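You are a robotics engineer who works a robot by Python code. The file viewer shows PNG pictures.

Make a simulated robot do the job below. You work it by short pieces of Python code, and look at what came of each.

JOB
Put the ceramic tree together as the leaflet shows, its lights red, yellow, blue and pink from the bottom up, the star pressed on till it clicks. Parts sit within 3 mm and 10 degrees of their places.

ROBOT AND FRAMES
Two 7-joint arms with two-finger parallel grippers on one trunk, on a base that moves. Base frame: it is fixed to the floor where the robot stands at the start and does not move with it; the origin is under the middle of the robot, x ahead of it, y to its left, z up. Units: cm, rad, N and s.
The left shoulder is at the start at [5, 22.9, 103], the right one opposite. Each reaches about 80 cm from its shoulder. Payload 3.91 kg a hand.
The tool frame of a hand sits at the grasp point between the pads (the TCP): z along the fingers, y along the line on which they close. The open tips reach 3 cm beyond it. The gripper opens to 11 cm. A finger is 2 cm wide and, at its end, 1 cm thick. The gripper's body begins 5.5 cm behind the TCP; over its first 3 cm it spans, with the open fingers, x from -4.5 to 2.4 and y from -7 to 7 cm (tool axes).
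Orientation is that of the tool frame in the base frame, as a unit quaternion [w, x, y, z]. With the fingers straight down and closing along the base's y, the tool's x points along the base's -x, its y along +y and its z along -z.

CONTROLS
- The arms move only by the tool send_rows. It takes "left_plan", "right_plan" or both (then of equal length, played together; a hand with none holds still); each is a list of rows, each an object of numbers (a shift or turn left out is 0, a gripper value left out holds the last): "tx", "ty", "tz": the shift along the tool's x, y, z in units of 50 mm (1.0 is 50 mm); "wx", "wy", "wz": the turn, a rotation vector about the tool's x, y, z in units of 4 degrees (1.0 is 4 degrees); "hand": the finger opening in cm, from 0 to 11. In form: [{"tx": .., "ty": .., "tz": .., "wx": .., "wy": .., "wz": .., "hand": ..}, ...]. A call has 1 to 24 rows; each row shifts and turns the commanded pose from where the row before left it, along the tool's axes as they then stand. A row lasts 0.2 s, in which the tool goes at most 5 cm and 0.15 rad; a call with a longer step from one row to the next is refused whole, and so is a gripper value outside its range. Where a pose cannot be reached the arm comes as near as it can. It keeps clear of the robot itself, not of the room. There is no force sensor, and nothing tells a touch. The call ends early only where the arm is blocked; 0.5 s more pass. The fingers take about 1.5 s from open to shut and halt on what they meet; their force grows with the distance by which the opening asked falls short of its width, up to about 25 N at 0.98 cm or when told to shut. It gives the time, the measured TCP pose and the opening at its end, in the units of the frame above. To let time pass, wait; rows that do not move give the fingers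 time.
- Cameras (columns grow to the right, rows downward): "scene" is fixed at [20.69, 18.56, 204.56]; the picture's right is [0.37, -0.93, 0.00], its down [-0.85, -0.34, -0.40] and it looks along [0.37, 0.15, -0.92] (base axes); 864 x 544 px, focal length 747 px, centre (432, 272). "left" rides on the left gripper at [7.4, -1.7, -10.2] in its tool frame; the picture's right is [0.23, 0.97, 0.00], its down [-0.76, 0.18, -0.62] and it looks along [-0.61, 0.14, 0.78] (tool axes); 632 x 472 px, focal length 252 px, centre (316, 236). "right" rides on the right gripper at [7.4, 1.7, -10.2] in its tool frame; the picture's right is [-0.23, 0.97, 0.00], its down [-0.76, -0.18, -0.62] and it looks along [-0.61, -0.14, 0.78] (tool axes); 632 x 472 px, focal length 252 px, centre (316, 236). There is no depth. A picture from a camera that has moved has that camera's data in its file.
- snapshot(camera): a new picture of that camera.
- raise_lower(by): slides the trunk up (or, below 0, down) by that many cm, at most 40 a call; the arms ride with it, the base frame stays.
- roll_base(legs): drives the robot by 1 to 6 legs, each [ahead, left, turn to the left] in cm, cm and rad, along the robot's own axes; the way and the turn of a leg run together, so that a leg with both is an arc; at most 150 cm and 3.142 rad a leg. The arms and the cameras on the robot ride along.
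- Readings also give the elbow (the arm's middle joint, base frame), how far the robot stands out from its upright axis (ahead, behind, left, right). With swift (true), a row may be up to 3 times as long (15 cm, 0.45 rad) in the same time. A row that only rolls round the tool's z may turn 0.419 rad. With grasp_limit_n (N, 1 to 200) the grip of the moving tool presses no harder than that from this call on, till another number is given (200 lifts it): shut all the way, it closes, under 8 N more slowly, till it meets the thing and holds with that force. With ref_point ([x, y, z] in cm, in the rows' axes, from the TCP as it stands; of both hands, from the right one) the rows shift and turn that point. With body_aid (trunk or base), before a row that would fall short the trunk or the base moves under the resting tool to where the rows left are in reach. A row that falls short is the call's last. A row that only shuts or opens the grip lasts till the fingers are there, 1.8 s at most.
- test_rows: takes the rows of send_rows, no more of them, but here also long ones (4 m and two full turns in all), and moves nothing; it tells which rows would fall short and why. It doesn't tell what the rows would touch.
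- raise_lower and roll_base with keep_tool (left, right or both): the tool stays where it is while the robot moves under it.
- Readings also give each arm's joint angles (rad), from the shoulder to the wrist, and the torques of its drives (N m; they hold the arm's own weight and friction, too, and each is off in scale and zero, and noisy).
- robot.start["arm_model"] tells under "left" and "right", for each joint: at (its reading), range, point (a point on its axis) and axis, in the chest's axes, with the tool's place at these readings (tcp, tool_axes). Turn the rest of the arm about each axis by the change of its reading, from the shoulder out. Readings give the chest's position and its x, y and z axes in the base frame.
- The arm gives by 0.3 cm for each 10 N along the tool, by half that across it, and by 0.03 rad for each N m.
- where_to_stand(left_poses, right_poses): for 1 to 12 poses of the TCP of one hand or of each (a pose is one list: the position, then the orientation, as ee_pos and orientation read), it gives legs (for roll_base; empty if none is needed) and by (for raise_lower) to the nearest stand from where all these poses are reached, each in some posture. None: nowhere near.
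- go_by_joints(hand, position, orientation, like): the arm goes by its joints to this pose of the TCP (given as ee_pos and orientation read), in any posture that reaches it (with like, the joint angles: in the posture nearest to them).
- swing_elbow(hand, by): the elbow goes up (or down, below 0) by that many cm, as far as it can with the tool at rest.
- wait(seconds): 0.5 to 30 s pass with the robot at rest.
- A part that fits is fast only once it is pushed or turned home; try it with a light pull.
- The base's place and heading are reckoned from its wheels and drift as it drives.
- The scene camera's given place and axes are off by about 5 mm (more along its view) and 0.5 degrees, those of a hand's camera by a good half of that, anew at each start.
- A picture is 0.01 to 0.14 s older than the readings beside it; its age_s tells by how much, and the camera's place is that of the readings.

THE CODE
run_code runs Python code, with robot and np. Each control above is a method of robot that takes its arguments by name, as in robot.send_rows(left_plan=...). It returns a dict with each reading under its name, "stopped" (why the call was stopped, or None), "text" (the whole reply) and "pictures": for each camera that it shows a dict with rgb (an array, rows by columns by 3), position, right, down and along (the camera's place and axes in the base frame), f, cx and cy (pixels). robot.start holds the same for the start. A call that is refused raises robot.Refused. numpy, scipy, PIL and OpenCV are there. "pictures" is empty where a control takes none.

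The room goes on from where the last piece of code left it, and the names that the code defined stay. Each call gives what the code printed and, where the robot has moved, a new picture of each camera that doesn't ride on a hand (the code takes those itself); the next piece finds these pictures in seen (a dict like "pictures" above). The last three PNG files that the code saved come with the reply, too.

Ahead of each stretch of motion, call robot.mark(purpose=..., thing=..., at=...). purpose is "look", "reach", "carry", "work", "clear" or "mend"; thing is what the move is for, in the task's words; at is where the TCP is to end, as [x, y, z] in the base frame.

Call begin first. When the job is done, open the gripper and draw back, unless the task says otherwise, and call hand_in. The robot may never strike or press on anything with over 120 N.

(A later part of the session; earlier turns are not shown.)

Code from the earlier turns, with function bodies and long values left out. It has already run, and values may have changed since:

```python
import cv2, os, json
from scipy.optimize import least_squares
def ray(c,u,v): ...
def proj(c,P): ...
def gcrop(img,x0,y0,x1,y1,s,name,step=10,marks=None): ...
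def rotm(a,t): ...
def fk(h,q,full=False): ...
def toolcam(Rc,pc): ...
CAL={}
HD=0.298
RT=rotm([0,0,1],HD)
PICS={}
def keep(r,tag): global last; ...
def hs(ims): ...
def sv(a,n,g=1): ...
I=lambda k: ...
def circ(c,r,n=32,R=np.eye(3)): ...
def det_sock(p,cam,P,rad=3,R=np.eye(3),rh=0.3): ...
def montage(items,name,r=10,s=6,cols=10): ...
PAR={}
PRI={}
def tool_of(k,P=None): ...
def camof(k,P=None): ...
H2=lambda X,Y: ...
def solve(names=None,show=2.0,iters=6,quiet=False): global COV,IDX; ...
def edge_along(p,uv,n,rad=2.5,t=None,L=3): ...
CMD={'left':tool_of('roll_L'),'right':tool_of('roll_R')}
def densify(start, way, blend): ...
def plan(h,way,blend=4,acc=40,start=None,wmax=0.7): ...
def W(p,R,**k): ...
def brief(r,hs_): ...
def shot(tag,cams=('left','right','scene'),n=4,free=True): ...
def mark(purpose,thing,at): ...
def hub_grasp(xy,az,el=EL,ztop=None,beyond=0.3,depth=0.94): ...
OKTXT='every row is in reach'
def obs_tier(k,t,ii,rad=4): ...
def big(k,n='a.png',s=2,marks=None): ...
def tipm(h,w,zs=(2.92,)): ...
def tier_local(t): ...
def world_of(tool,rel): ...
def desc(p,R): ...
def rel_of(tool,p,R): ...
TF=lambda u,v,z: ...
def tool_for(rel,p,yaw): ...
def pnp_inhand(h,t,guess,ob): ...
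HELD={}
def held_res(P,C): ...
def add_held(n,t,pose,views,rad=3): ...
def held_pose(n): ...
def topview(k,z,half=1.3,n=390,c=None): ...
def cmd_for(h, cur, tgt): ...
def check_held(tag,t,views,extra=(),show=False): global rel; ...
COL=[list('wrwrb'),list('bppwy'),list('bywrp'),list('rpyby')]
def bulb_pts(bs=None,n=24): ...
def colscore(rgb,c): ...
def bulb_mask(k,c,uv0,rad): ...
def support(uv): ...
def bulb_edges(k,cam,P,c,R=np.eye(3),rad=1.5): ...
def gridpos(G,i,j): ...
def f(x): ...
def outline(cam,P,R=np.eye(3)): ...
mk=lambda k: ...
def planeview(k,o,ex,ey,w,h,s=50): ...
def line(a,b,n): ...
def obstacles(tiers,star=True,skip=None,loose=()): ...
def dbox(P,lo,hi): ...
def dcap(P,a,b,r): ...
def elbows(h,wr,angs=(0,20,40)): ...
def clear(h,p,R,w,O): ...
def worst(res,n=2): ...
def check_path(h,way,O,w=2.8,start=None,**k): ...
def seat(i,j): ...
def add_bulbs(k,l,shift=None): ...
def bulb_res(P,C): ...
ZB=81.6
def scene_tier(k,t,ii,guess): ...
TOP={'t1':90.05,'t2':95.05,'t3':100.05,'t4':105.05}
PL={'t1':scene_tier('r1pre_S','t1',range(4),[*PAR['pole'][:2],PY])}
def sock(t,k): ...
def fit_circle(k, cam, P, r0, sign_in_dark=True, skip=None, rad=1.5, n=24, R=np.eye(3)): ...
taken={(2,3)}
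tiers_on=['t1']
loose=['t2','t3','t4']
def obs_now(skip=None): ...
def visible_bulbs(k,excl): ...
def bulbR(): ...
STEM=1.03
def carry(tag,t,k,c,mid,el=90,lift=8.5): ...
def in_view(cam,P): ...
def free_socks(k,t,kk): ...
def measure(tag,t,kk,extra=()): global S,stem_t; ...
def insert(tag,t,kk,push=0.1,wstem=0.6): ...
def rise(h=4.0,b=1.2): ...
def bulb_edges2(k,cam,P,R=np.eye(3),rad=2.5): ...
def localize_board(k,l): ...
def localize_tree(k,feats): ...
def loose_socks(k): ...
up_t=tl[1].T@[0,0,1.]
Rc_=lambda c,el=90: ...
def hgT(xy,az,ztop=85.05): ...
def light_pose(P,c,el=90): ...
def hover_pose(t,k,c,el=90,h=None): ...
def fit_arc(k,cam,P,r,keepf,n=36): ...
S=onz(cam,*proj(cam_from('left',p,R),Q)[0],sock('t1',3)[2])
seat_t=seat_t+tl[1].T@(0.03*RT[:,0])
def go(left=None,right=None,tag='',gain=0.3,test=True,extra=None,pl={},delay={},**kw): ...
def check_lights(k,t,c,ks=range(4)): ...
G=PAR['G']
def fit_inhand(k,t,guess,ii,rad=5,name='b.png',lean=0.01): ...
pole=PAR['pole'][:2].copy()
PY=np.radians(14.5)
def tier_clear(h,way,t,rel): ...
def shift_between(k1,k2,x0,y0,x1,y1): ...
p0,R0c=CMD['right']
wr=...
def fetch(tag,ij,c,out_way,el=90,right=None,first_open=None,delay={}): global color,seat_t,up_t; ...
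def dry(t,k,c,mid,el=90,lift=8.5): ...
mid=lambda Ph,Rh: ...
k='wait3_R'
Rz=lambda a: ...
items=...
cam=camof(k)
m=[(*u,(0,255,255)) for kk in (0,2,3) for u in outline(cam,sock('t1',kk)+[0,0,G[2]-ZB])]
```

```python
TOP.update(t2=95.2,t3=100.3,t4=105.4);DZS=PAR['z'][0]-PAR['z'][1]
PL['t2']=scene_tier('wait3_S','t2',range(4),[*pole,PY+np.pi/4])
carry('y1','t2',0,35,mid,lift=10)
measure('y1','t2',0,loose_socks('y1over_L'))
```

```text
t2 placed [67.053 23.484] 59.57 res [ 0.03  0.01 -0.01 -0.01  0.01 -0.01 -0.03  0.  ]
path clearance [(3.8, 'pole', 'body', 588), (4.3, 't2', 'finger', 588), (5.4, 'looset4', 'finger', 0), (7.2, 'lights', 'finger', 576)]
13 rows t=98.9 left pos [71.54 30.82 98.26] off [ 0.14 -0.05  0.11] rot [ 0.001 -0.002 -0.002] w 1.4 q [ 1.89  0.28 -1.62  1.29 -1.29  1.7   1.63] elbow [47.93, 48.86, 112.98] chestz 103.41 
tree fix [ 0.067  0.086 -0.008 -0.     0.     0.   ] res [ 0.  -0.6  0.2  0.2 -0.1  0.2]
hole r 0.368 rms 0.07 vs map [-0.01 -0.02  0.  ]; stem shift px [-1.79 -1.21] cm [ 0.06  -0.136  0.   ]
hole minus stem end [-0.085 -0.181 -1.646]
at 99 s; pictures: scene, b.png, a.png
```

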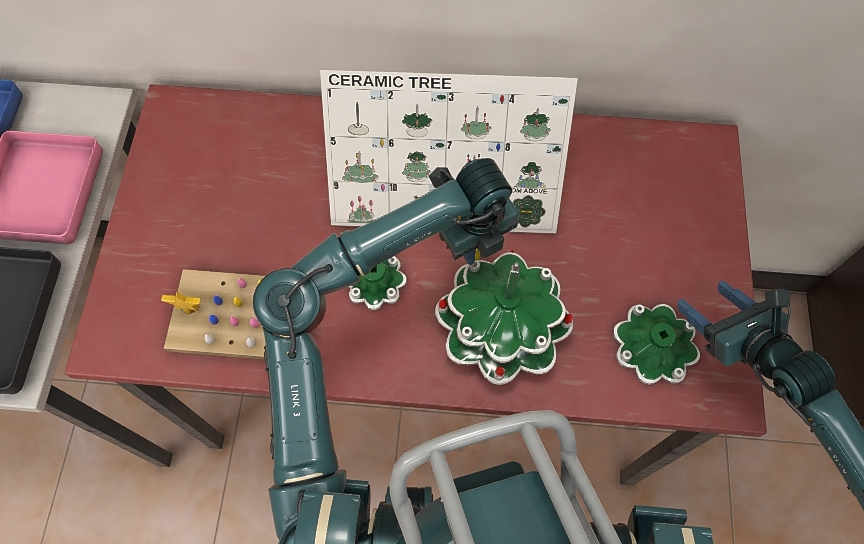

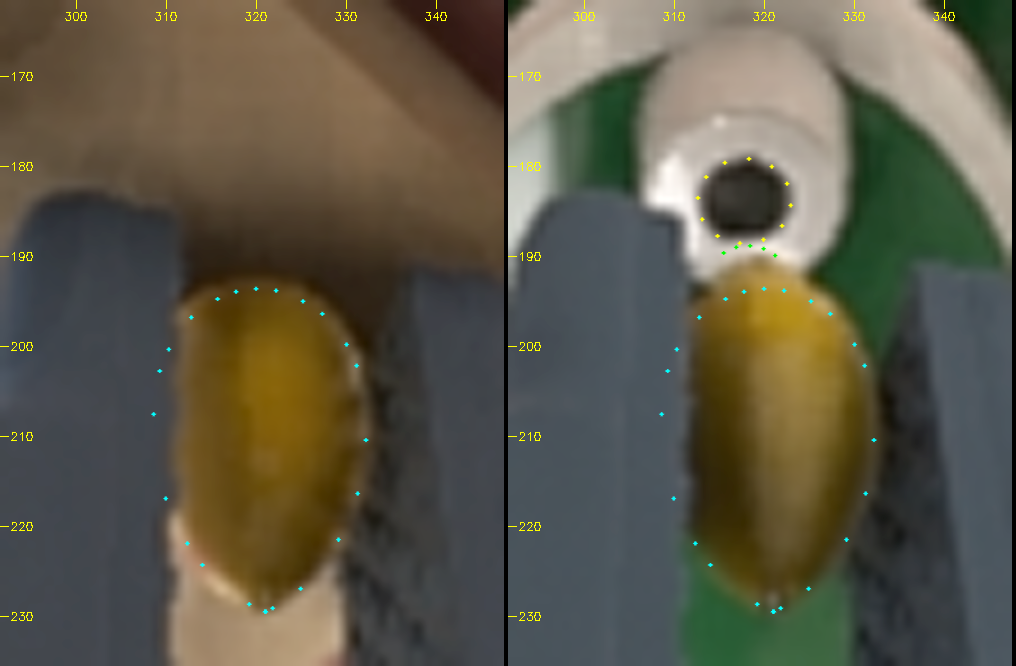

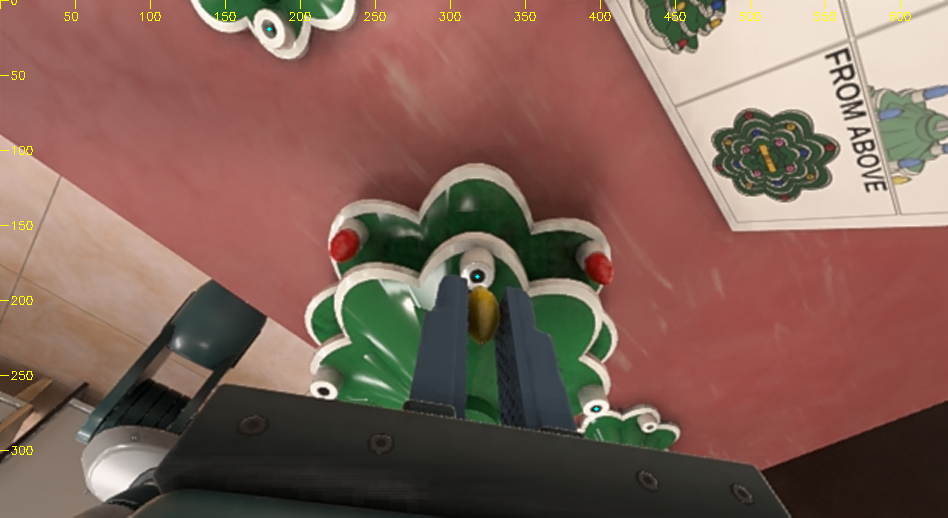

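```python
def chroma(k):
    p=PICS[k]
    if 'chr' not in p:
        f=cv2.resize(p['rgb'].astype(np.float32),None,fx=4,fy=4,interpolation=cv2.INTER_CUBIC).clip(0,255);p['chr']={'rgbf':300*(f+8)/(f+8).sum(2,keepdims=True)}
    return p['chr']
def measure(tag,t,kk,extra=()):
    global S,stem_t,stem_ok
    k=tag+'over_L';items=localize_tree(k,[sock(t,kk)]+free_socks(k,t,kk)+list(extra));tl=tool_of(k);cam=camof(k);tc=toolcam(*CAL['left'])
    S,rh,e=fit_circle(k,cam,sock(t,kk),0.36,skip=lambda uv,N:N[:,1]>0.85)
    E0=seat_t-STEM*up_t;Rb=bulbR();uv=proj(tc,circ(E0,0.29,36,Rb));N=uv-uv.mean(0);N/=np.linalg.norm(N,axis=1)[:,None];ok=N[:,1]<-0.55
    sh=np.zeros(2)
    for it in range(2):
        E=np.array([edge_along(chroma(k),u+sh,n,1.2,L=0.01)[0] for u,n in zip(uv[ok],N[ok])])
        sh=least_squares(lambda x:np.r_[((uv[ok]+x-E)*N[ok]).sum(1),0.5*x[0]],sh,loss='soft_l1',f_scale=0.3).x
    o,dd=ray(tc,*(proj(tc,E0)[0]+sh));stem_t=o+dd*((E0-o)@up_t)/(dd@up_t);stem_ok=np.abs(sh).max()<1.2
    print(f'hole r {rh:.3f} rms {e:.2f} vs map {(S-sock(t,kk)).round(2)}; stem shift px {sh.round(2)} cm {(stem_t-E0).round(3)}')
    print('hole minus stem end',(S-(tl[0]+tl[1]@E0)).round(3))
    m=[(*u,(0,255,255)) for u in outline(tc,seat_t+up_t*(G[2]-ZB),Rb)]+[(*u,(255,255,0)) for u in proj(cam,circ(S,rh,12))]+[(*u,(0,255,0)) for u in uv[ok][::2]+sh]
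    cx,cy=proj(tc,seat_t)[0];g=lambda kk_,m_:gcrop(I(kk_),cx-28,cy-40,cx+28,cy+34,9,None,10,m_)
    sv(hs([g(tag+'grip_L',m[:24]),g(k,m)]),'b.png',0.8)
    sv(big(k,None,1.5,[(*it[2],(0,255,255)) for it in items]),'a.png')
    CMD['left']=tl
measure('y1','t2',0,loose_socks('y1over_L'))
print(insert('y1','t2',0,wstem=0.4 if stem_ok else 0))
```

```text
tree fix [ 0.067  0.086 -0.008 -0.     0.     0.   ] res [ 0.  -0.6  0.2  0.2 -0.1  0.2]
hole r 0.368 rms 0.07 vs map [-0.01 -0.02  0.  ]; stem shift px [-0.53  0.45] cm [-0.041 -0.026  0.   ]
hole minus stem end [-0.155 -0.05  -1.646]
5 rows t=100.3 left pos [71.2  30.87 95.66] off [-0.2   0.01  0.21] rot [-0.001 -0.001 -0.   ] w 1.4 q [ 1.85  0.3  -1.64  1.34 -1.31  1.65  1.65] elbow [47.85, 49.48, 111.79] chestz 103.42 
slip px 0 1 match 0.99 z over command 0.21 dtorque [-0.5 -0.8 -0.4 -0.1  0.1  0.1 -0. ]
True
at 100 s; pictures: scene, b.png, a.png, c.png
```

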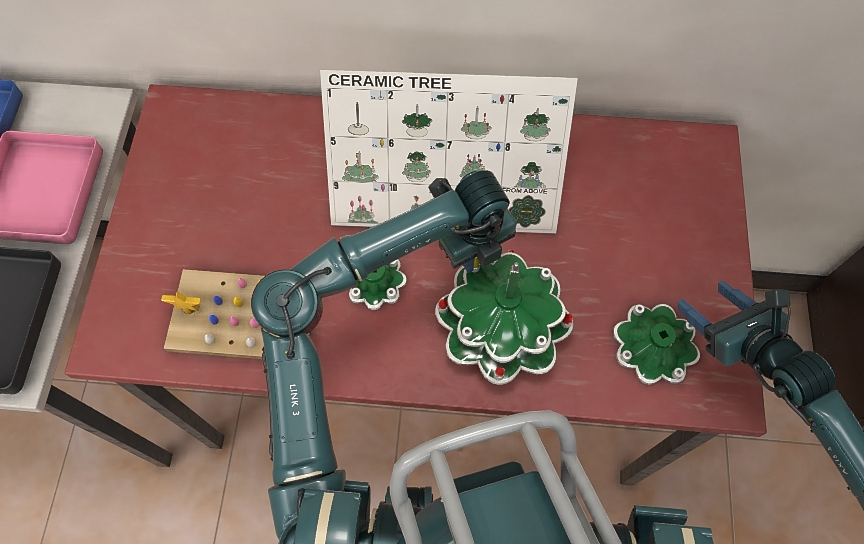

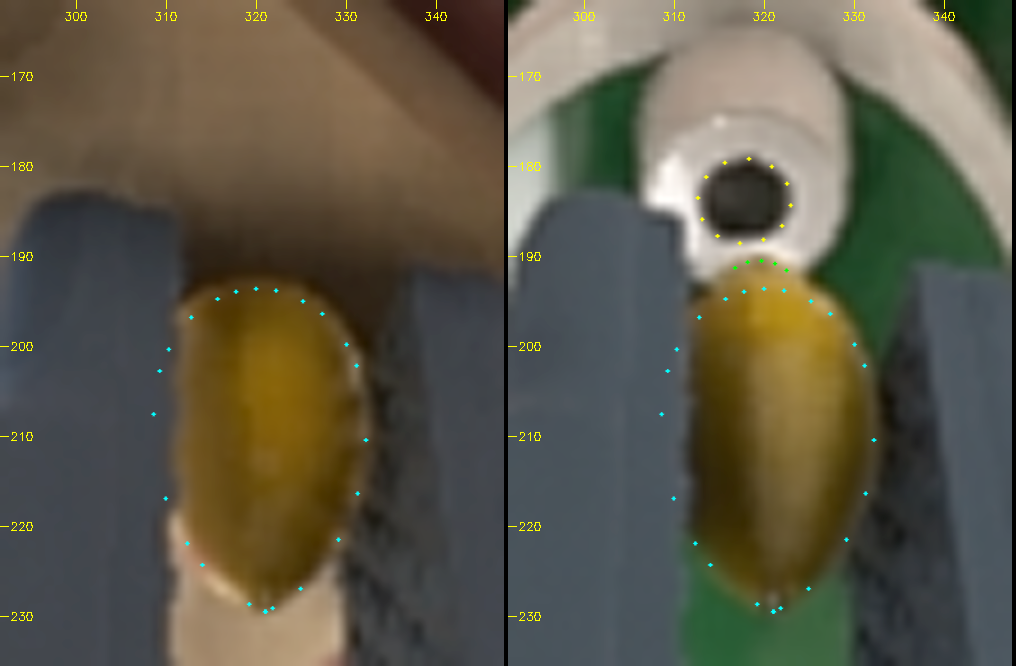

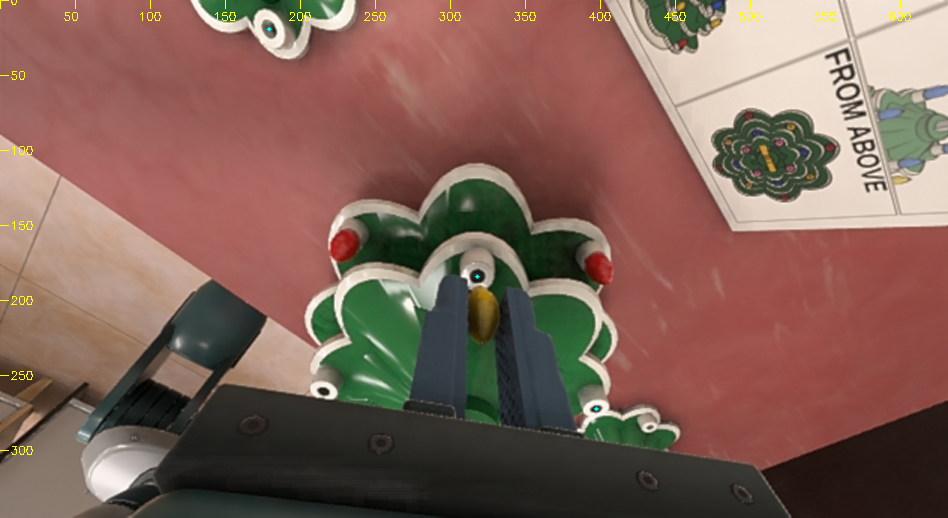

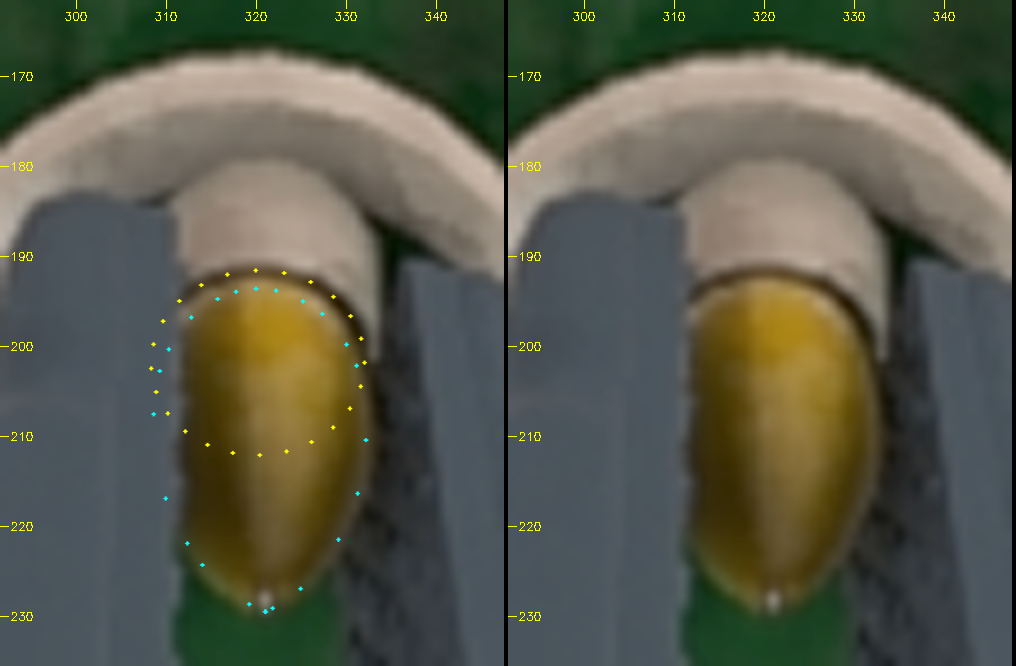

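```python
def pol(az,rr,z,c=None,el=90,**k):
    a=np.radians(az)+HD;return W([pole[0]+rr*np.cos(a),pole[1]+rr*np.sin(a),z],Rc_(az if c is None else c,el),**k)
fetch('y2',(3,2),20,[rise(4.2,1.5),pol(65,17,99,c=30,b=8)],first_open='yellow light')
mid=lambda Ph,Rh:[pol(55,13,101,c=25,b=6),pol(5,10.8,101,c=0,b=5),pol(-38,9.5,100,c=-40,b=3)]
dry('t2',3,-45,mid,lift=10)
```

```text
path clearance [(0.7, 'lights', 'finger', 0), (1.5, 't2', 'finger', 0), (3.2, 'pole', 'wrist', 0), (5.3, 't1', 'finger', 0)]
16 rows t=105.6 left pos [57.55 65.15 84.81] off [-0.26 -0.27 -0.01] rot [-0.004 -0.001  0.   ] w 1.37 q [ 1.7   1.16 -1.73  1.51 -1.51  1.53  0.69] elbow [27.86, 64.44, 104.57] chestz 103.26 
board fix [ 0.052 -0.024 -0.073  0.     0.    -0.   ] rms 0.62 bulbs 3 of 3
seat in tool [ 0.249 -0.08   3.14 ] width 1.37
path clearance [(3.2, 'lights', 'finger', 348), (3.6, 'pole', 'body', 588), (4.8, 't2', 'finger', 588), (5.2, 'star', 'body', 0)]
22 every row is in reach
stem clearance [(2.7, 'lights'), (4.5, 't2'), (8.3, 'looset4')]
at 106 s; pictures: scene
```

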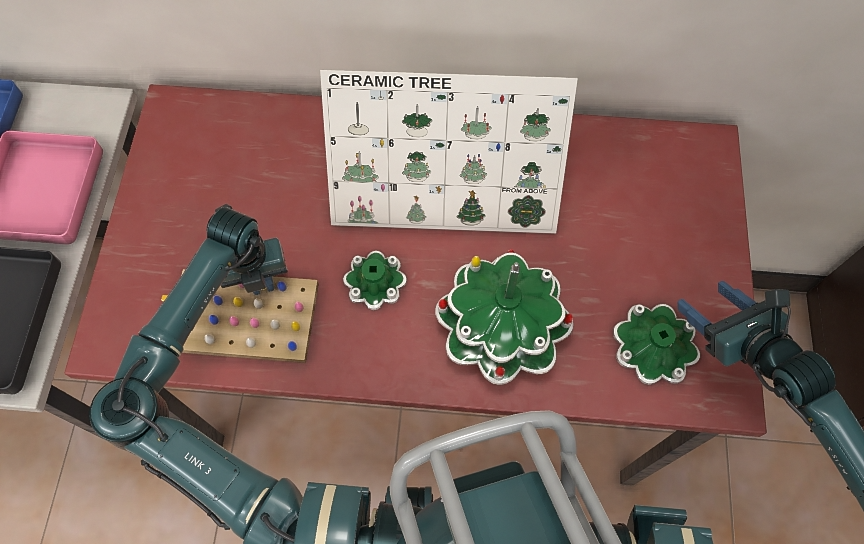

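```python
carry('y2','t2',3,-45,mid,lift=10)
measure('y2','t2',3,loose_socks('y2over_L'))
shot('y2side',cams=('right',))
p,R,pts,_=fk('left',last['left_joint angles'],True);e=np.array(last['left_elbow']);w_=CMD['left'][0]-19*CMD['left'][1][:,2]-[0,0,2.7]
print('forearm axis to pole tip when seated',dcap(np.array([[*pole,107.5]]),w_,e-[0,0,1.3],0))
```

```text
path clearance [(3.2, 'lights', 'finger', 348), (3.6, 'pole', 'body', 588), (4.8, 't2', 'finger', 588), (5.2, 'star', 'body', 0)]
22 rows t=110.5 left pos [74.21 19.54 98.21] off [0.17 0.15 0.06] rot [-0.005  0.005  0.009] w 1.37 q [ 1.85 -0.06 -1.54  0.98 -1.34  1.74  0.3 ] elbow [51.82, 38.9, 111.93] chestz 103.41 
tree fix [ 0.167  0.088 -0.007 -0.002  0.002  0.001] res [-4.2 -3.4  0.8  0.9  0.6  0.1  0.4  0.5  0.5  0.8]
hole r 0.361 rms 0.25 vs map [-0.16 -0.11  0.  ]; stem shift px [-1.79  1.11] cm [-0.104 -0.094 -0.   ]
hole minus stem end [-0.405 -0.297 -1.611]
forearm axis to pole tip when seated [6.199]
at 110 s; pictures: scene, b.png, a.png
```

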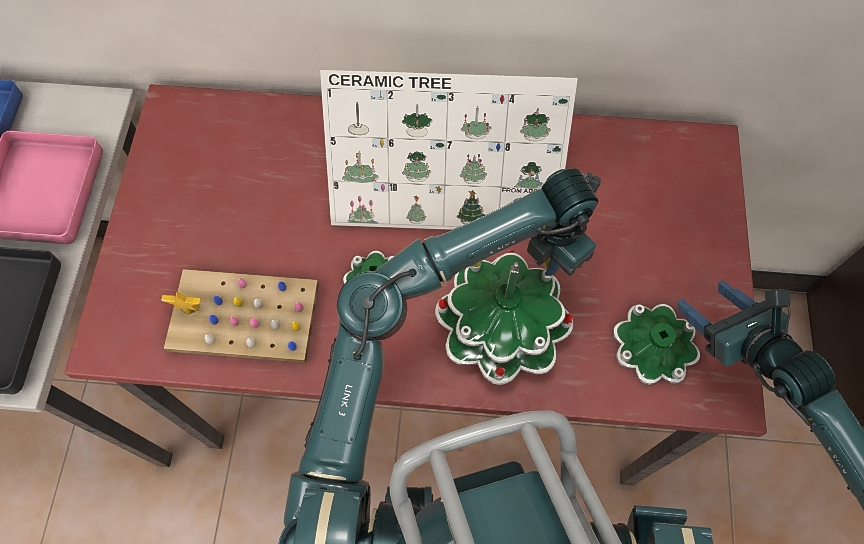

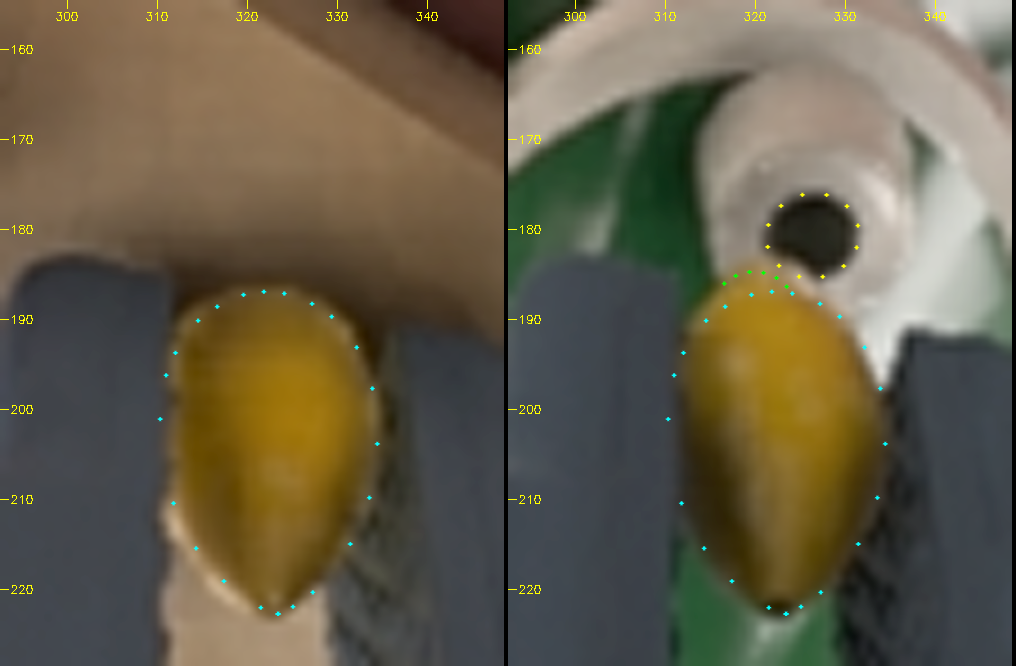

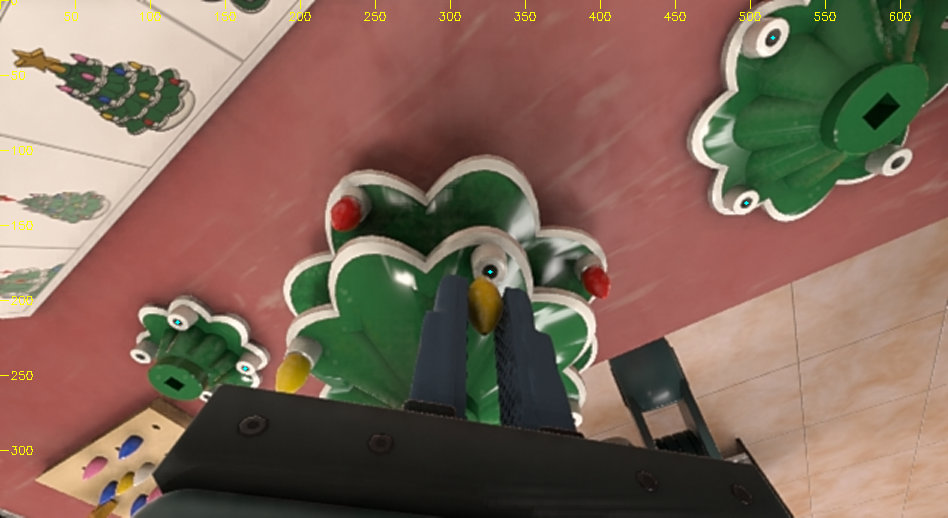

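```python
print('t1 rim',shift_between('wait3_S','y2over_S',445,345,485,370),shift_between('wait3_S','y2over_S',520,355,560,378),'pole tip',shift_between('wait3_S','y2over_S',509,262,521,276))
x=scene_tier('y2over_S','t2',[1,2],PL['t2'])
tc=toolcam(*CAL['left']);E0=seat_t-STEM*up_t
sv(gcrop(I('y2over_L'),305,172,340,200,28,None,5,[(*u,(0,255,0)) for u in proj(tc,circ(E0,0.29,24,bulbR()))]),'b.png')
u=proj(camof('wait3_R'),sock('t2',3)+[0,0,2])[0]
cr=camof('wait3_R');p,R=CMD['left']
_=gcrop(I('y2side_R'),u[0]-45,u[1]-35,u[0]+35,u[1]+35,12,'c.png',10,[(*a,(0,255,0)) for a in proj(cr,[p+R@E0,p+R@seat_t,S])])
```

```text
t1 rim [0.01 0.01] [ 0. -0.] pole tip [-0.01  0.04]
t2 placed [67.    23.498] 58.01 res [-0.03 -0.    0.03  0.  ]
at 110 s; pictures: b.png, c.png
```

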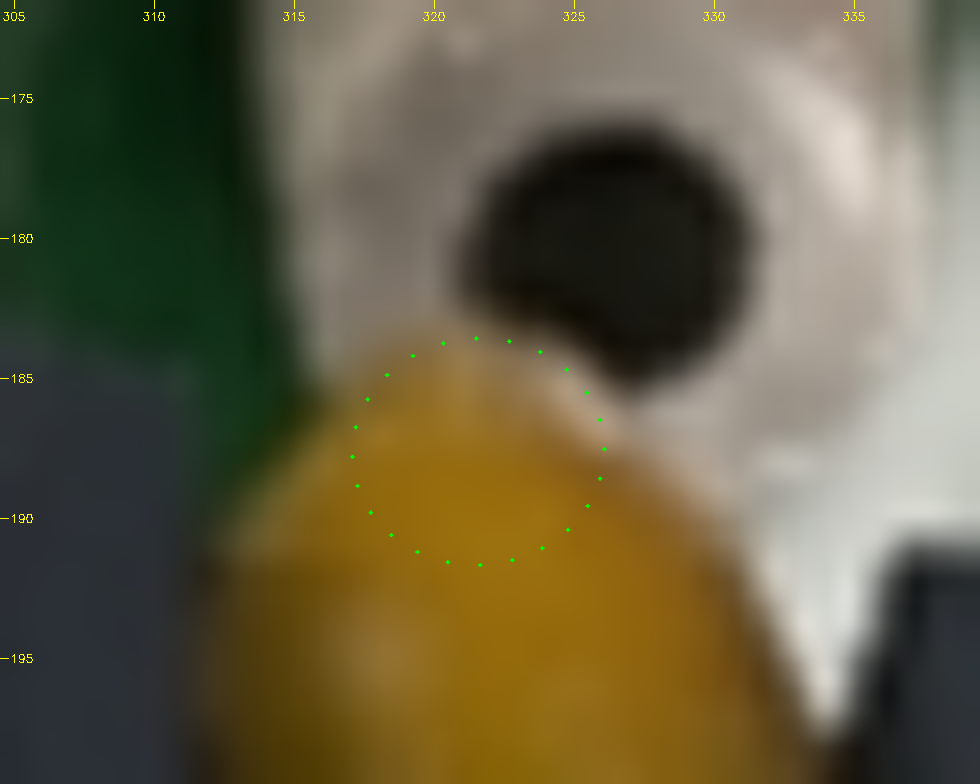

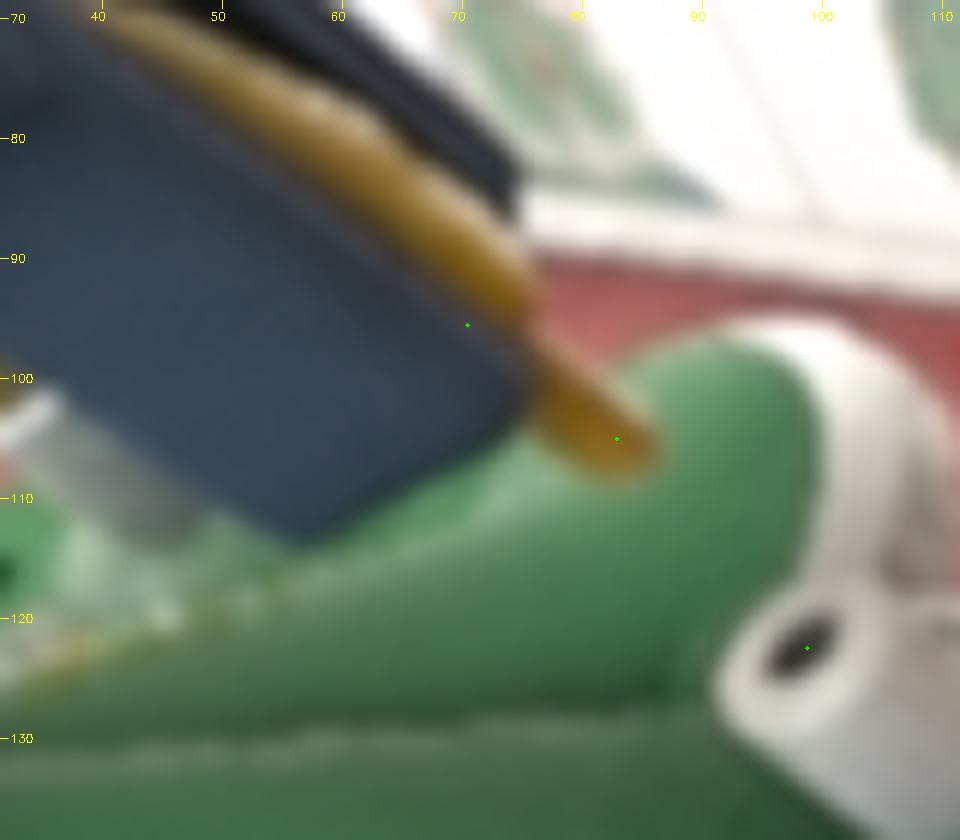

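```python
PL['t2']=x
print(insert('y2','t2',3,wstem=0))
```

```text
5 rows t=111.8 left pos [73.89 19.2  95.57] off [-0.01 -0.1   0.12] rot [ 0.    -0.002  0.004] w 1.37 q [ 1.81 -0.04 -1.56  1.05 -1.36  1.69  0.33] elbow [52.04, 39.3, 110.56] chestz 103.42 
slip px 0 0 match 0.98 z over command 0.12 dtorque [-1.3  0.6 -0.6  0.8 -0.  -0.1  0.1]
True
at 112 s; pictures: scene, c.png
```

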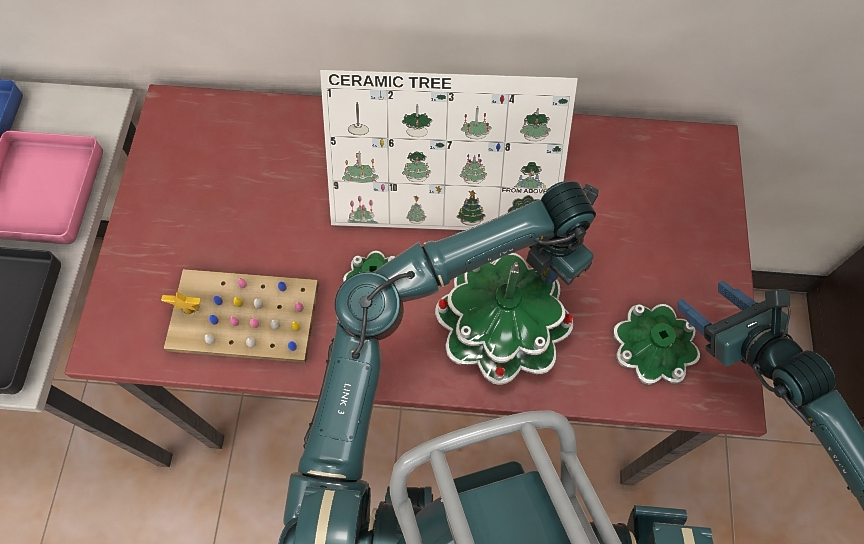

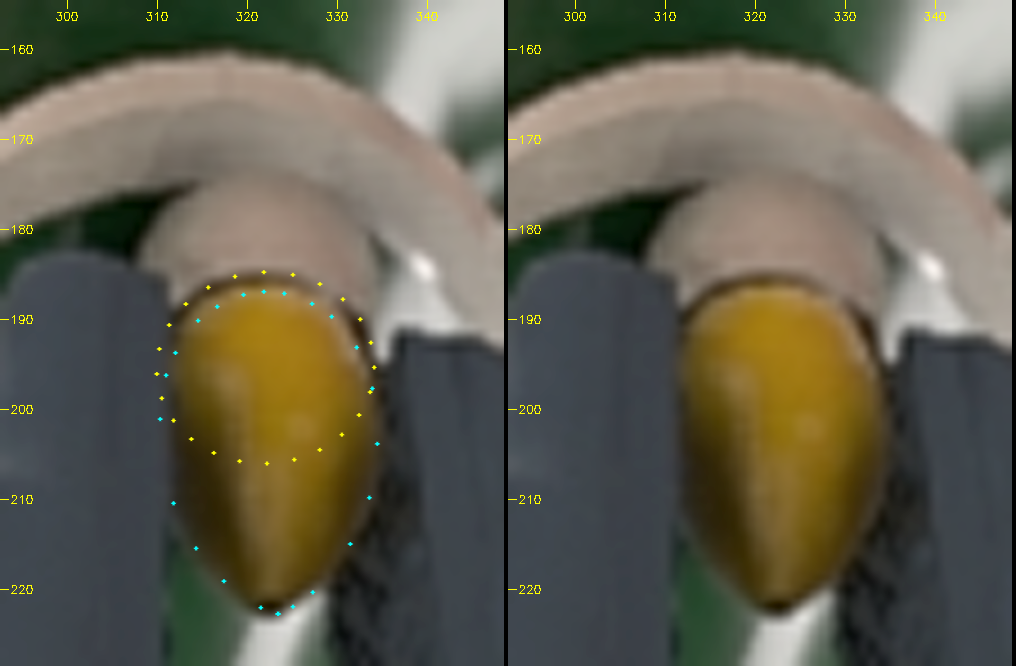

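```python
fetch('y3',(2,1),-15,[rise(4.2,1.5),pol(0,11,100.3,c=-5,b=5),pol(55,14,100.3,c=15,b=8)],first_open='yellow light')
mid=lambda Ph,Rh:[W(Ph+[0,0,1.6]+TF(-0.5,6,0),Rh,b=4)]
dry('t2',1,-15,mid,lift=10)
```

```text
path clearance [(0.6, 'lights', 'finger', 0), (1.2, 'pole', 'fore', 0), (1.5, 't2', 'finger', 0), (2.1, 'star', 'finger', 588)]
23 rows t=118.7 left pos [53.33 67.88 84.99] off [0.02 0.09 0.17] rot [ 0.004 -0.004 -0.004] w 1.37 q [ 1.68  1.3  -1.68  1.57 -1.55  1.56  0.01] elbow [23.44, 65.09, 104.15] chestz 103.58 
board fix [ 0.143 -0.058 -0.013  0.     0.    -0.   ] rms 0.74 bulbs 4 of 5
seat in tool [-0.156  0.01   3.32 ] width 1.37
path clearance [(1.8, 'star', 'body', 0), (3.3, 'pole', 'body2', 588), (3.9, 't2', 'finger', 588), (7.0, 'lights', 'finger', 588)]
16 every row is in reach
stem clearance [(4.0, 't2'), (5.1, 'star'), (7.2, 'lights')]
at 119 s; pictures: scene
```

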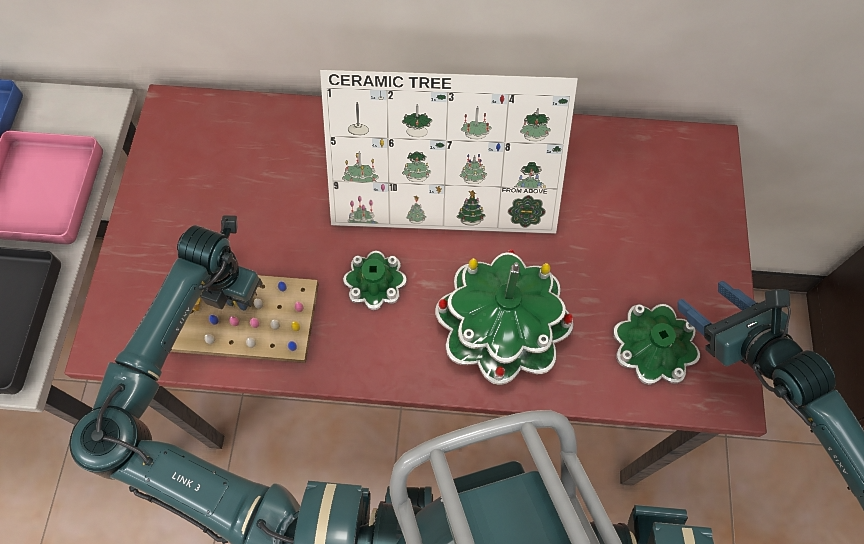

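```python
shot('y3grip',cams=('scene',))
def scene_tier(k,t,ii,guess,rad=4):
    cam=camof(k);x=np.array(guess,float)
    P=lambda x,i:np.array([x[0]+PAR[t][3]*np.cos(x[2]+i*np.pi/2),x[1]+PAR[t][3]*np.sin(x[2]+i*np.pi/2),TOP[t]+DZS])
    ob=[(i,det_sock(PICS[k],cam,P(x,i),rad)[0]) for i in ii]
    o=least_squares(lambda x:np.concatenate([proj(cam,P(x,i))[0]-uv for i,uv in ob]+[(x[:2]-pole)/0.5]),x)
    print(k,t,'placed',o.x[:2],np.degrees(o.x[2]).round(2),'res',o.fun.round(2));return o.x
for k in ('wait3_S','y1over_S','y1in_S','y2over_S','y2in_S','y3grip_S'): x=scene_tier(k,'t2',[1,2],PL['t2'])
print('t1 rim',shift_between('wait3_S','y3grip_S',445,345,485,370),shift_between('wait3_S','y3grip_S',520,360,560,378),'pole tip',shift_between('wait3_S','y3grip_S',509,262,521,276))
sv(hs([gcrop(I(k),430,240,585,390,4.5,None) for k in ('y2over_S','y3grip_S')]),'a.png')
```

```text
wait3_S t2 placed [67.049 23.481] 59.56 res [-0.01  0.01  0.01  0.03  0.1   0.06]
y1over_S t2 placed [67.045 23.487] 59.64 res [-0.    0.01  0.01  0.03  0.09  0.07]
y1in_S t2 placed [67.051 23.489] 59.89 res [-0.02  0.01  0.03  0.03  0.1   0.08]
y2over_S t2 placed [67.001 23.494] 57.99 res [-0.01 -0.01  0.04  0.02 -0.    0.09]
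y2in_S t2 placed [67.001 23.492] 58.0 res [-0.01 -0.01  0.04  0.02 -0.    0.08]
y3grip_S t2 placed [66.989 23.457] 62.62 res [ 0.01 -0.01 -0.    0.   -0.02  0.01]
t1 rim [0.   0.02] [ 0.01 -0.  ] pole tip [0. 0.]
at 119 s; pictures: a.png
```

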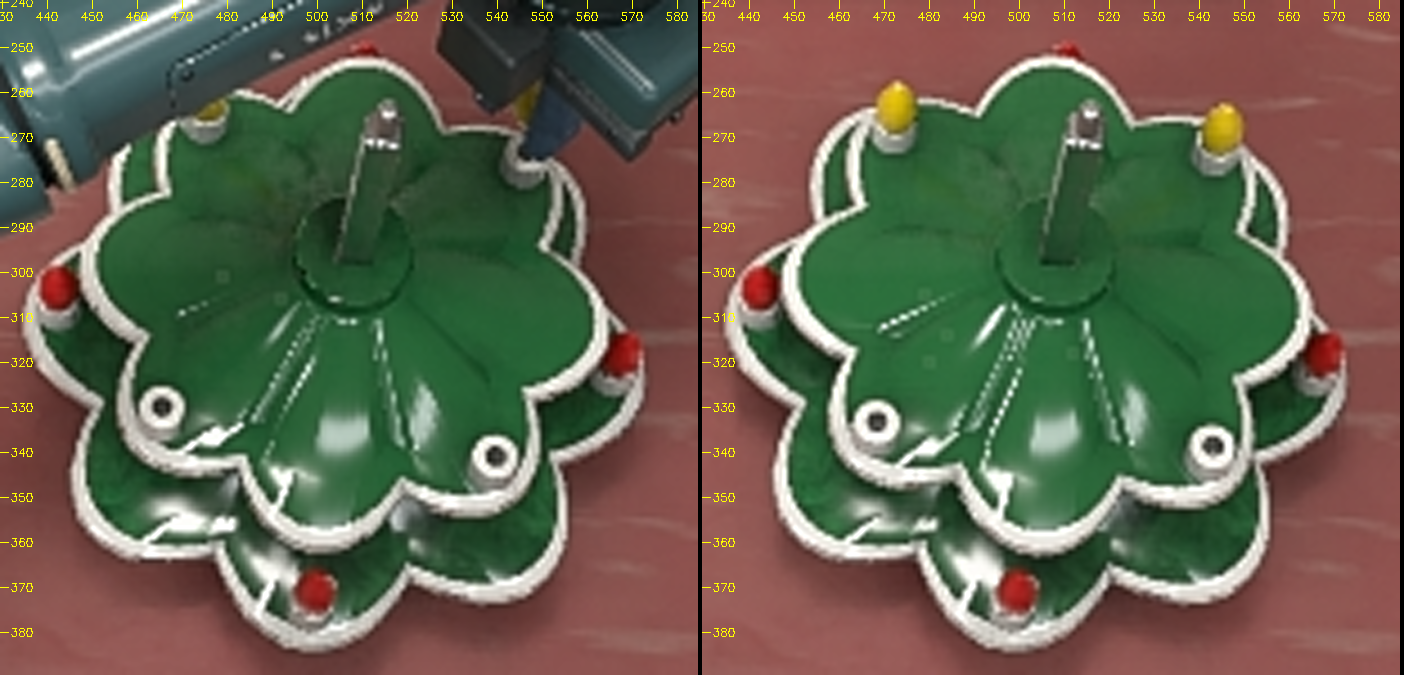

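```python
PL['t2']=x
def lagged(start,way,tau=0.25):
    rows,_,Pn=plan('left',way,start=start);t=np.arange(0,0.2*len(rows)+1.2,0.01)
    c=np.stack([np.interp(t,0.2*np.arange(len(Pn)),Pn[:,j]) for j in range(3)],1);a=c.copy()
    for i in range(1,len(t)): a[i]=a[i-1]+(c[i]-a[i-1])*0.01/tau
    return a
st=(np.zeros(3),np.eye(3));Id=np.eye(3)
for name,w0 in (('old',[W([0,0,4.2],Id,v=14,b=1.5)]),('new',[W([0,0,3.6],Id,v=10,b=0),W([0,0,6.3],Id,v=14,b=2)])):
    a=lagged(st,w0+[W([20,0,w0[-1]['p'][2]],Id)]);print(name,'exit: side at rise 2.0,2.5,3',[round(np.interp(z,a[:,2],a[:,0]),2) for z in (2,2.5,3)])
st=(np.array([30,0,10.]),Id)
for name,w0 in (('old',[W([0,0,7.5],Id,b=4.2),W([0,0,2],Id,v=16,b=0),W([0,0,0],Id,v=7)]),('new',[W([0,0,8.5],Id,b=3.5),W([0,0,4.5],Id,v=14,b=0),W([0,0,0],Id,v=7)])):
    a=lagged(st,w0);print(name,'entry: side at height 3,2.5,2',[round(np.interp(-z,-a[:,2],a[:,0]),2) for z in (3,2.5,2)])
def rise(h=6.3,b=2):
    p,R=CMD['left'];return [W(p+[0,0,3.6],R,v=10,b=0),W(p+[0,0,h],R,v=14,b=b)]
def fetch(tag,ij,c,out_way,el=90,right=None,first_open=None,delay={},width=2.8):
    global seat_t,up_t,color
    color={'r':'red','y':'yellow','b':'blue','p':'pink'}[COL[ij[0]][ij[1]]]
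    Pk,Rk=light_pose(seat(*ij),c,el);Pk=Pk-[0,0,-0.05]
    way=out_way+([W(Pk+[0,0,8.5],Rk,b=3.5)] if out_way else [])+[W(Pk+[0,0,4.5],Rk,v=14,b=0 if out_way else 1),W(Pk,Rk,v=7)]
    check_path('left',way,obs_now())
    if first_open:
        mark('clear',first_open,way[1]['p']);keep(robot.send_rows(left_plan=[{'hand':width}]),'open')
    mark('reach',color+' light',Pk)
    if right:
        go(left=way,right=right,tag=tag+'grip',gain=0.2,delay=delay);keep(robot.send_rows(left_plan=[{'hand':0}],grasp_limit_n=12),tag+'grip')
    else:
        go(left=way,tag=tag+'grip',gain=0.2);keep(robot.send_rows(left_plan=[{'hand':0}],grasp_limit_n=12),tag+'grip')
    shot(tag+'grip',cams=('left','scene'));k=tag+'grip_L'
    tl=localize_board(k,visible_bulbs(k,ij));CMD['left']=tl
    seat_t=tl[1].T@(seat(*ij)-tl[0]);up_t=tl[1].T@[0,0,1.];print('seat in tool',seat_t,'width',last['left_width']);taken.add(ij);seat_t[1]=0.02
    assert 1.2<last['left_width']<1.5
carry('y3','t2',1,-15,mid,lift=10)
measure('y3','t2',1,loose_socks('y3over_L'))
```

```text
old exit: side at rise 2.0,2.5,3 [np.float64(0.27), np.float64(0.59), np.float64(1.22)]
new exit: side at rise 2.0,2.5,3 [np.float64(0.0), np.float64(0.0), np.float64(0.05)]
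old entry: side at height 3,2.5,2 [np.float64(0.65), np.float64(0.51), np.float64(0.38)]
new entry: side at height 3,2.5,2 [np.float64(0.2), np.float64(0.15), np.float64(0.11)]
path clearance [(1.8, 'star', 'body', 0), (3.7, 'pole', 'body2', 588), (4.0, 't2', 'finger', 588), (7.5, 'lights', 'finger', 576)]
16 rows t=122.4 left pos [59.72 27.24 98.36] off [-0.01 -0.08  0.03] rot [ 0.004 -0.004 -0.002] w 1.37 q [ 1.96  0.45 -1.57  1.83 -1.2   1.65  1.13] elbow [44.42, 53.06, 114.3] chestz 103.55 
tree fix [ 0.121  0.05  -0.049  0.     0.    -0.   ] res [ 0.2 -0.2 -0.2 -0.7 -0.   0.5]
hole r 0.367 rms 0.05 vs map [-0.01  0.01  0.  ]; stem shift px [-0.2   2.17] cm [-0.16   0.026 -0.   ]
hole minus stem end [-0.125 -0.024 -1.537]
at 122 s; pictures: scene, b.png, a.png
```

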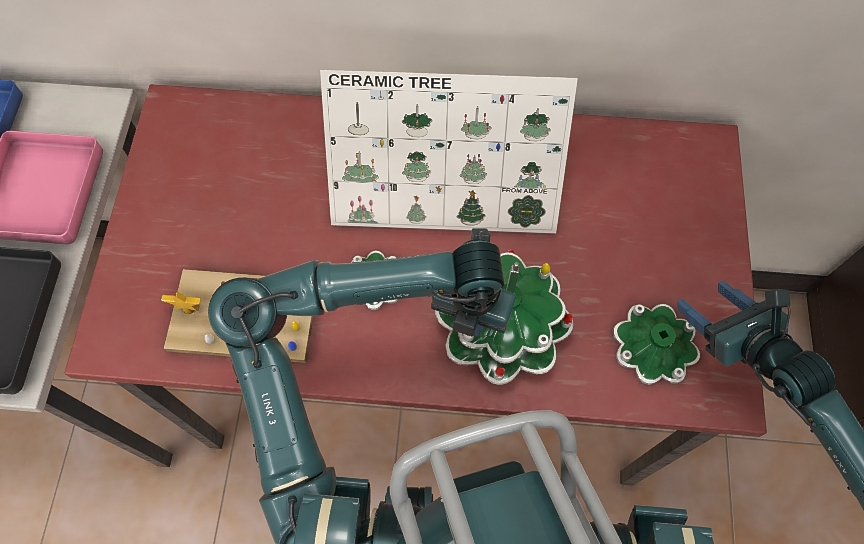

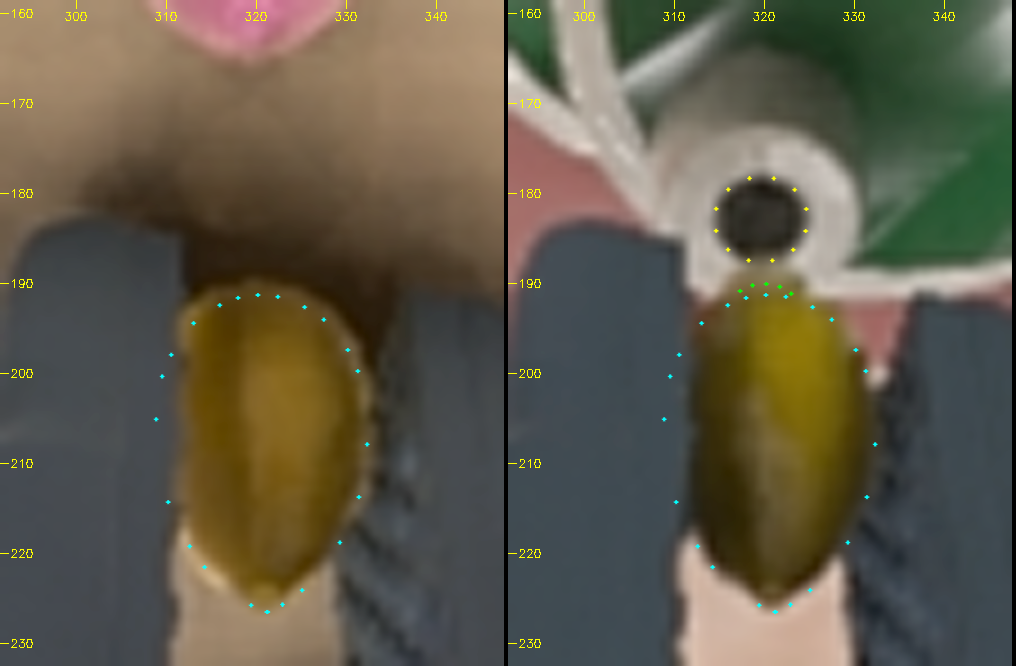

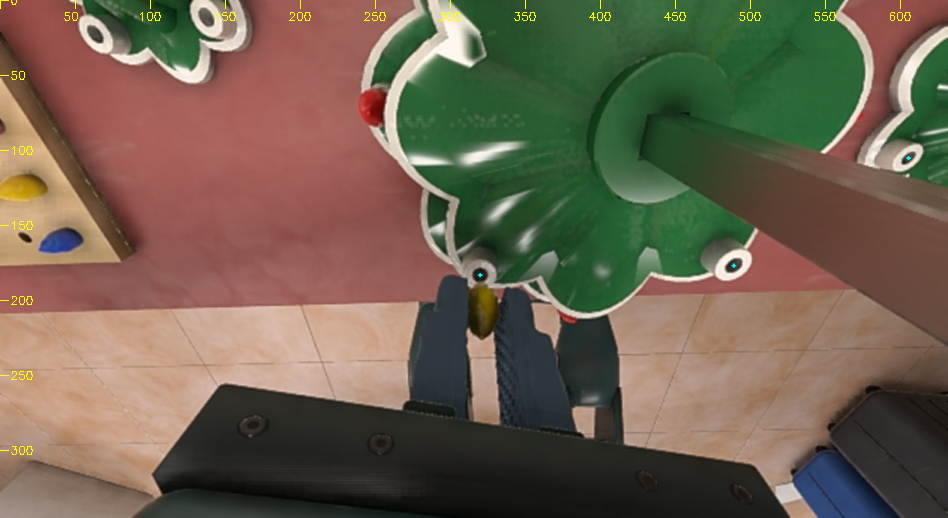

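```python
seat_t[0]+=0.04
print(insert('y3','t2',1,wstem=0))
x=scene_tier('y3in_S','t2',[2],PL['t2'])
```

```text
5 rows t=123.7 left pos [59.52 27.34 95.66] off [-0.15  0.03  0.03] rot [ 0.    -0.002 -0.002] w 1.37 q [ 1.92  0.46 -1.59  1.87 -1.24  1.61  1.15] elbow [44.69, 53.36, 112.89] chestz 103.56 
slip px 0 0 match 0.96 z over command 0.03 dtorque [-0.7 -0.  -0.7  0.3 -0.1 -0.1  0. ]
True
y3in_S t2 placed [67.001 23.451] 62.71 res [0. 0. 0. 0.]
at 124 s; pictures: scene, c.png
```

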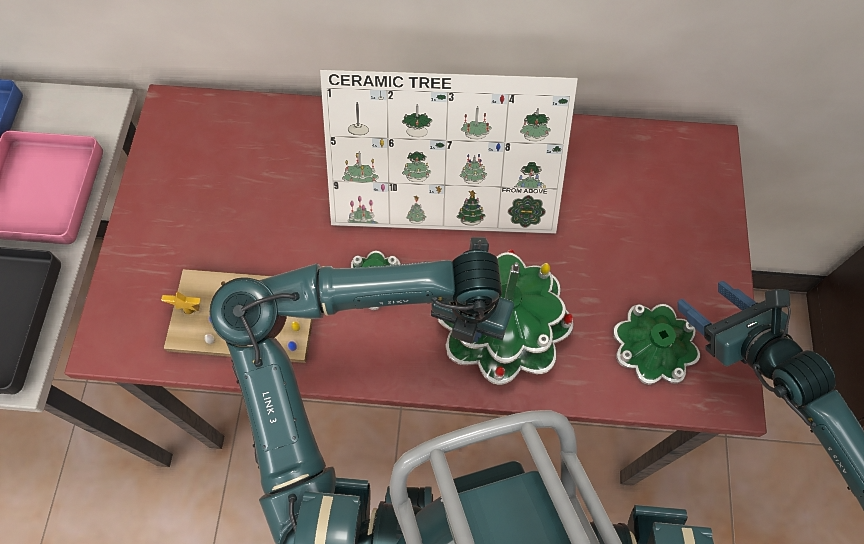

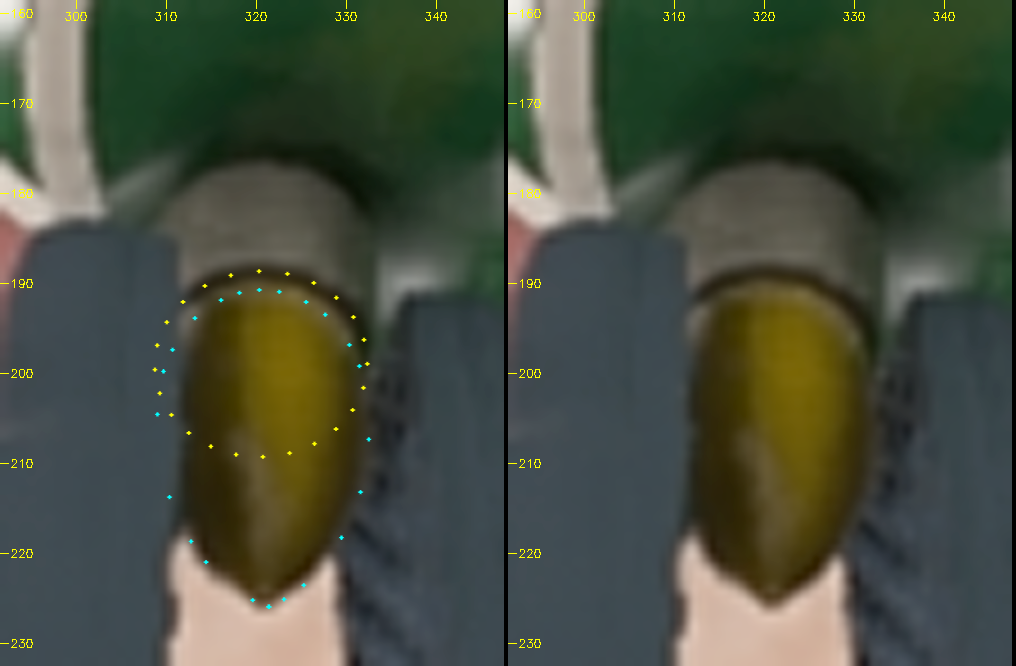

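```python
fetch('y4',(1,4),-80,rise()+[pol(105,18,100.5,c=-30,b=8)],first_open='yellow light')
PL['t2']=scene_tier('y4grip_S','t2',[2],PL['t2'])
mid=lambda Ph,Rh:[pol(135,15,101,c=-85,b=6),pol(180,11.5,101,c=-100,b=5),pol(218,9.6,100,c=-122,b=3)]
dry('t2',2,-125,mid,lift=10)
```

```text
path clearance [(0.7, 'lights', 'finger', 0), (1.6, 't2', 'finger', 0), (2.9, 'pole', 'wrist', 0), (5.1, 't1', 'finger', 0)]
18 rows t=128.3 left pos [52.69 56.27 84.88] off [-0.36 -0.15  0.01] rot [-0.003  0.002  0.004] w 2.79 q [ 1.62  1.28 -1.61  1.94 -1.55  1.57 -0.74] elbow [24.22, 64.86, 103.98] chestz 103.4 
board fix [ 0.098 -0.126 -0.082  0.    -0.    -0.   ] rms 0.77 bulbs 2 of 2
seat in tool [-0.093 -0.153  3.215] width 1.4
y4grip_S t2 placed [67.002 23.452] 62.73 res [0. 0. 0. 0.]
path clearance [(1.4, 'pole', 'body', 516), (4.0, 'lights', 'finger', 384), (4.6, 't2', 'finger', 588), (8.3, 't1', 'finger', 588)]
17 every row is in reach
stem clearance [(4.5, 'lights'), (4.5, 't2'), (8.5, 'pole')]
at 130 s; pictures: scene
```

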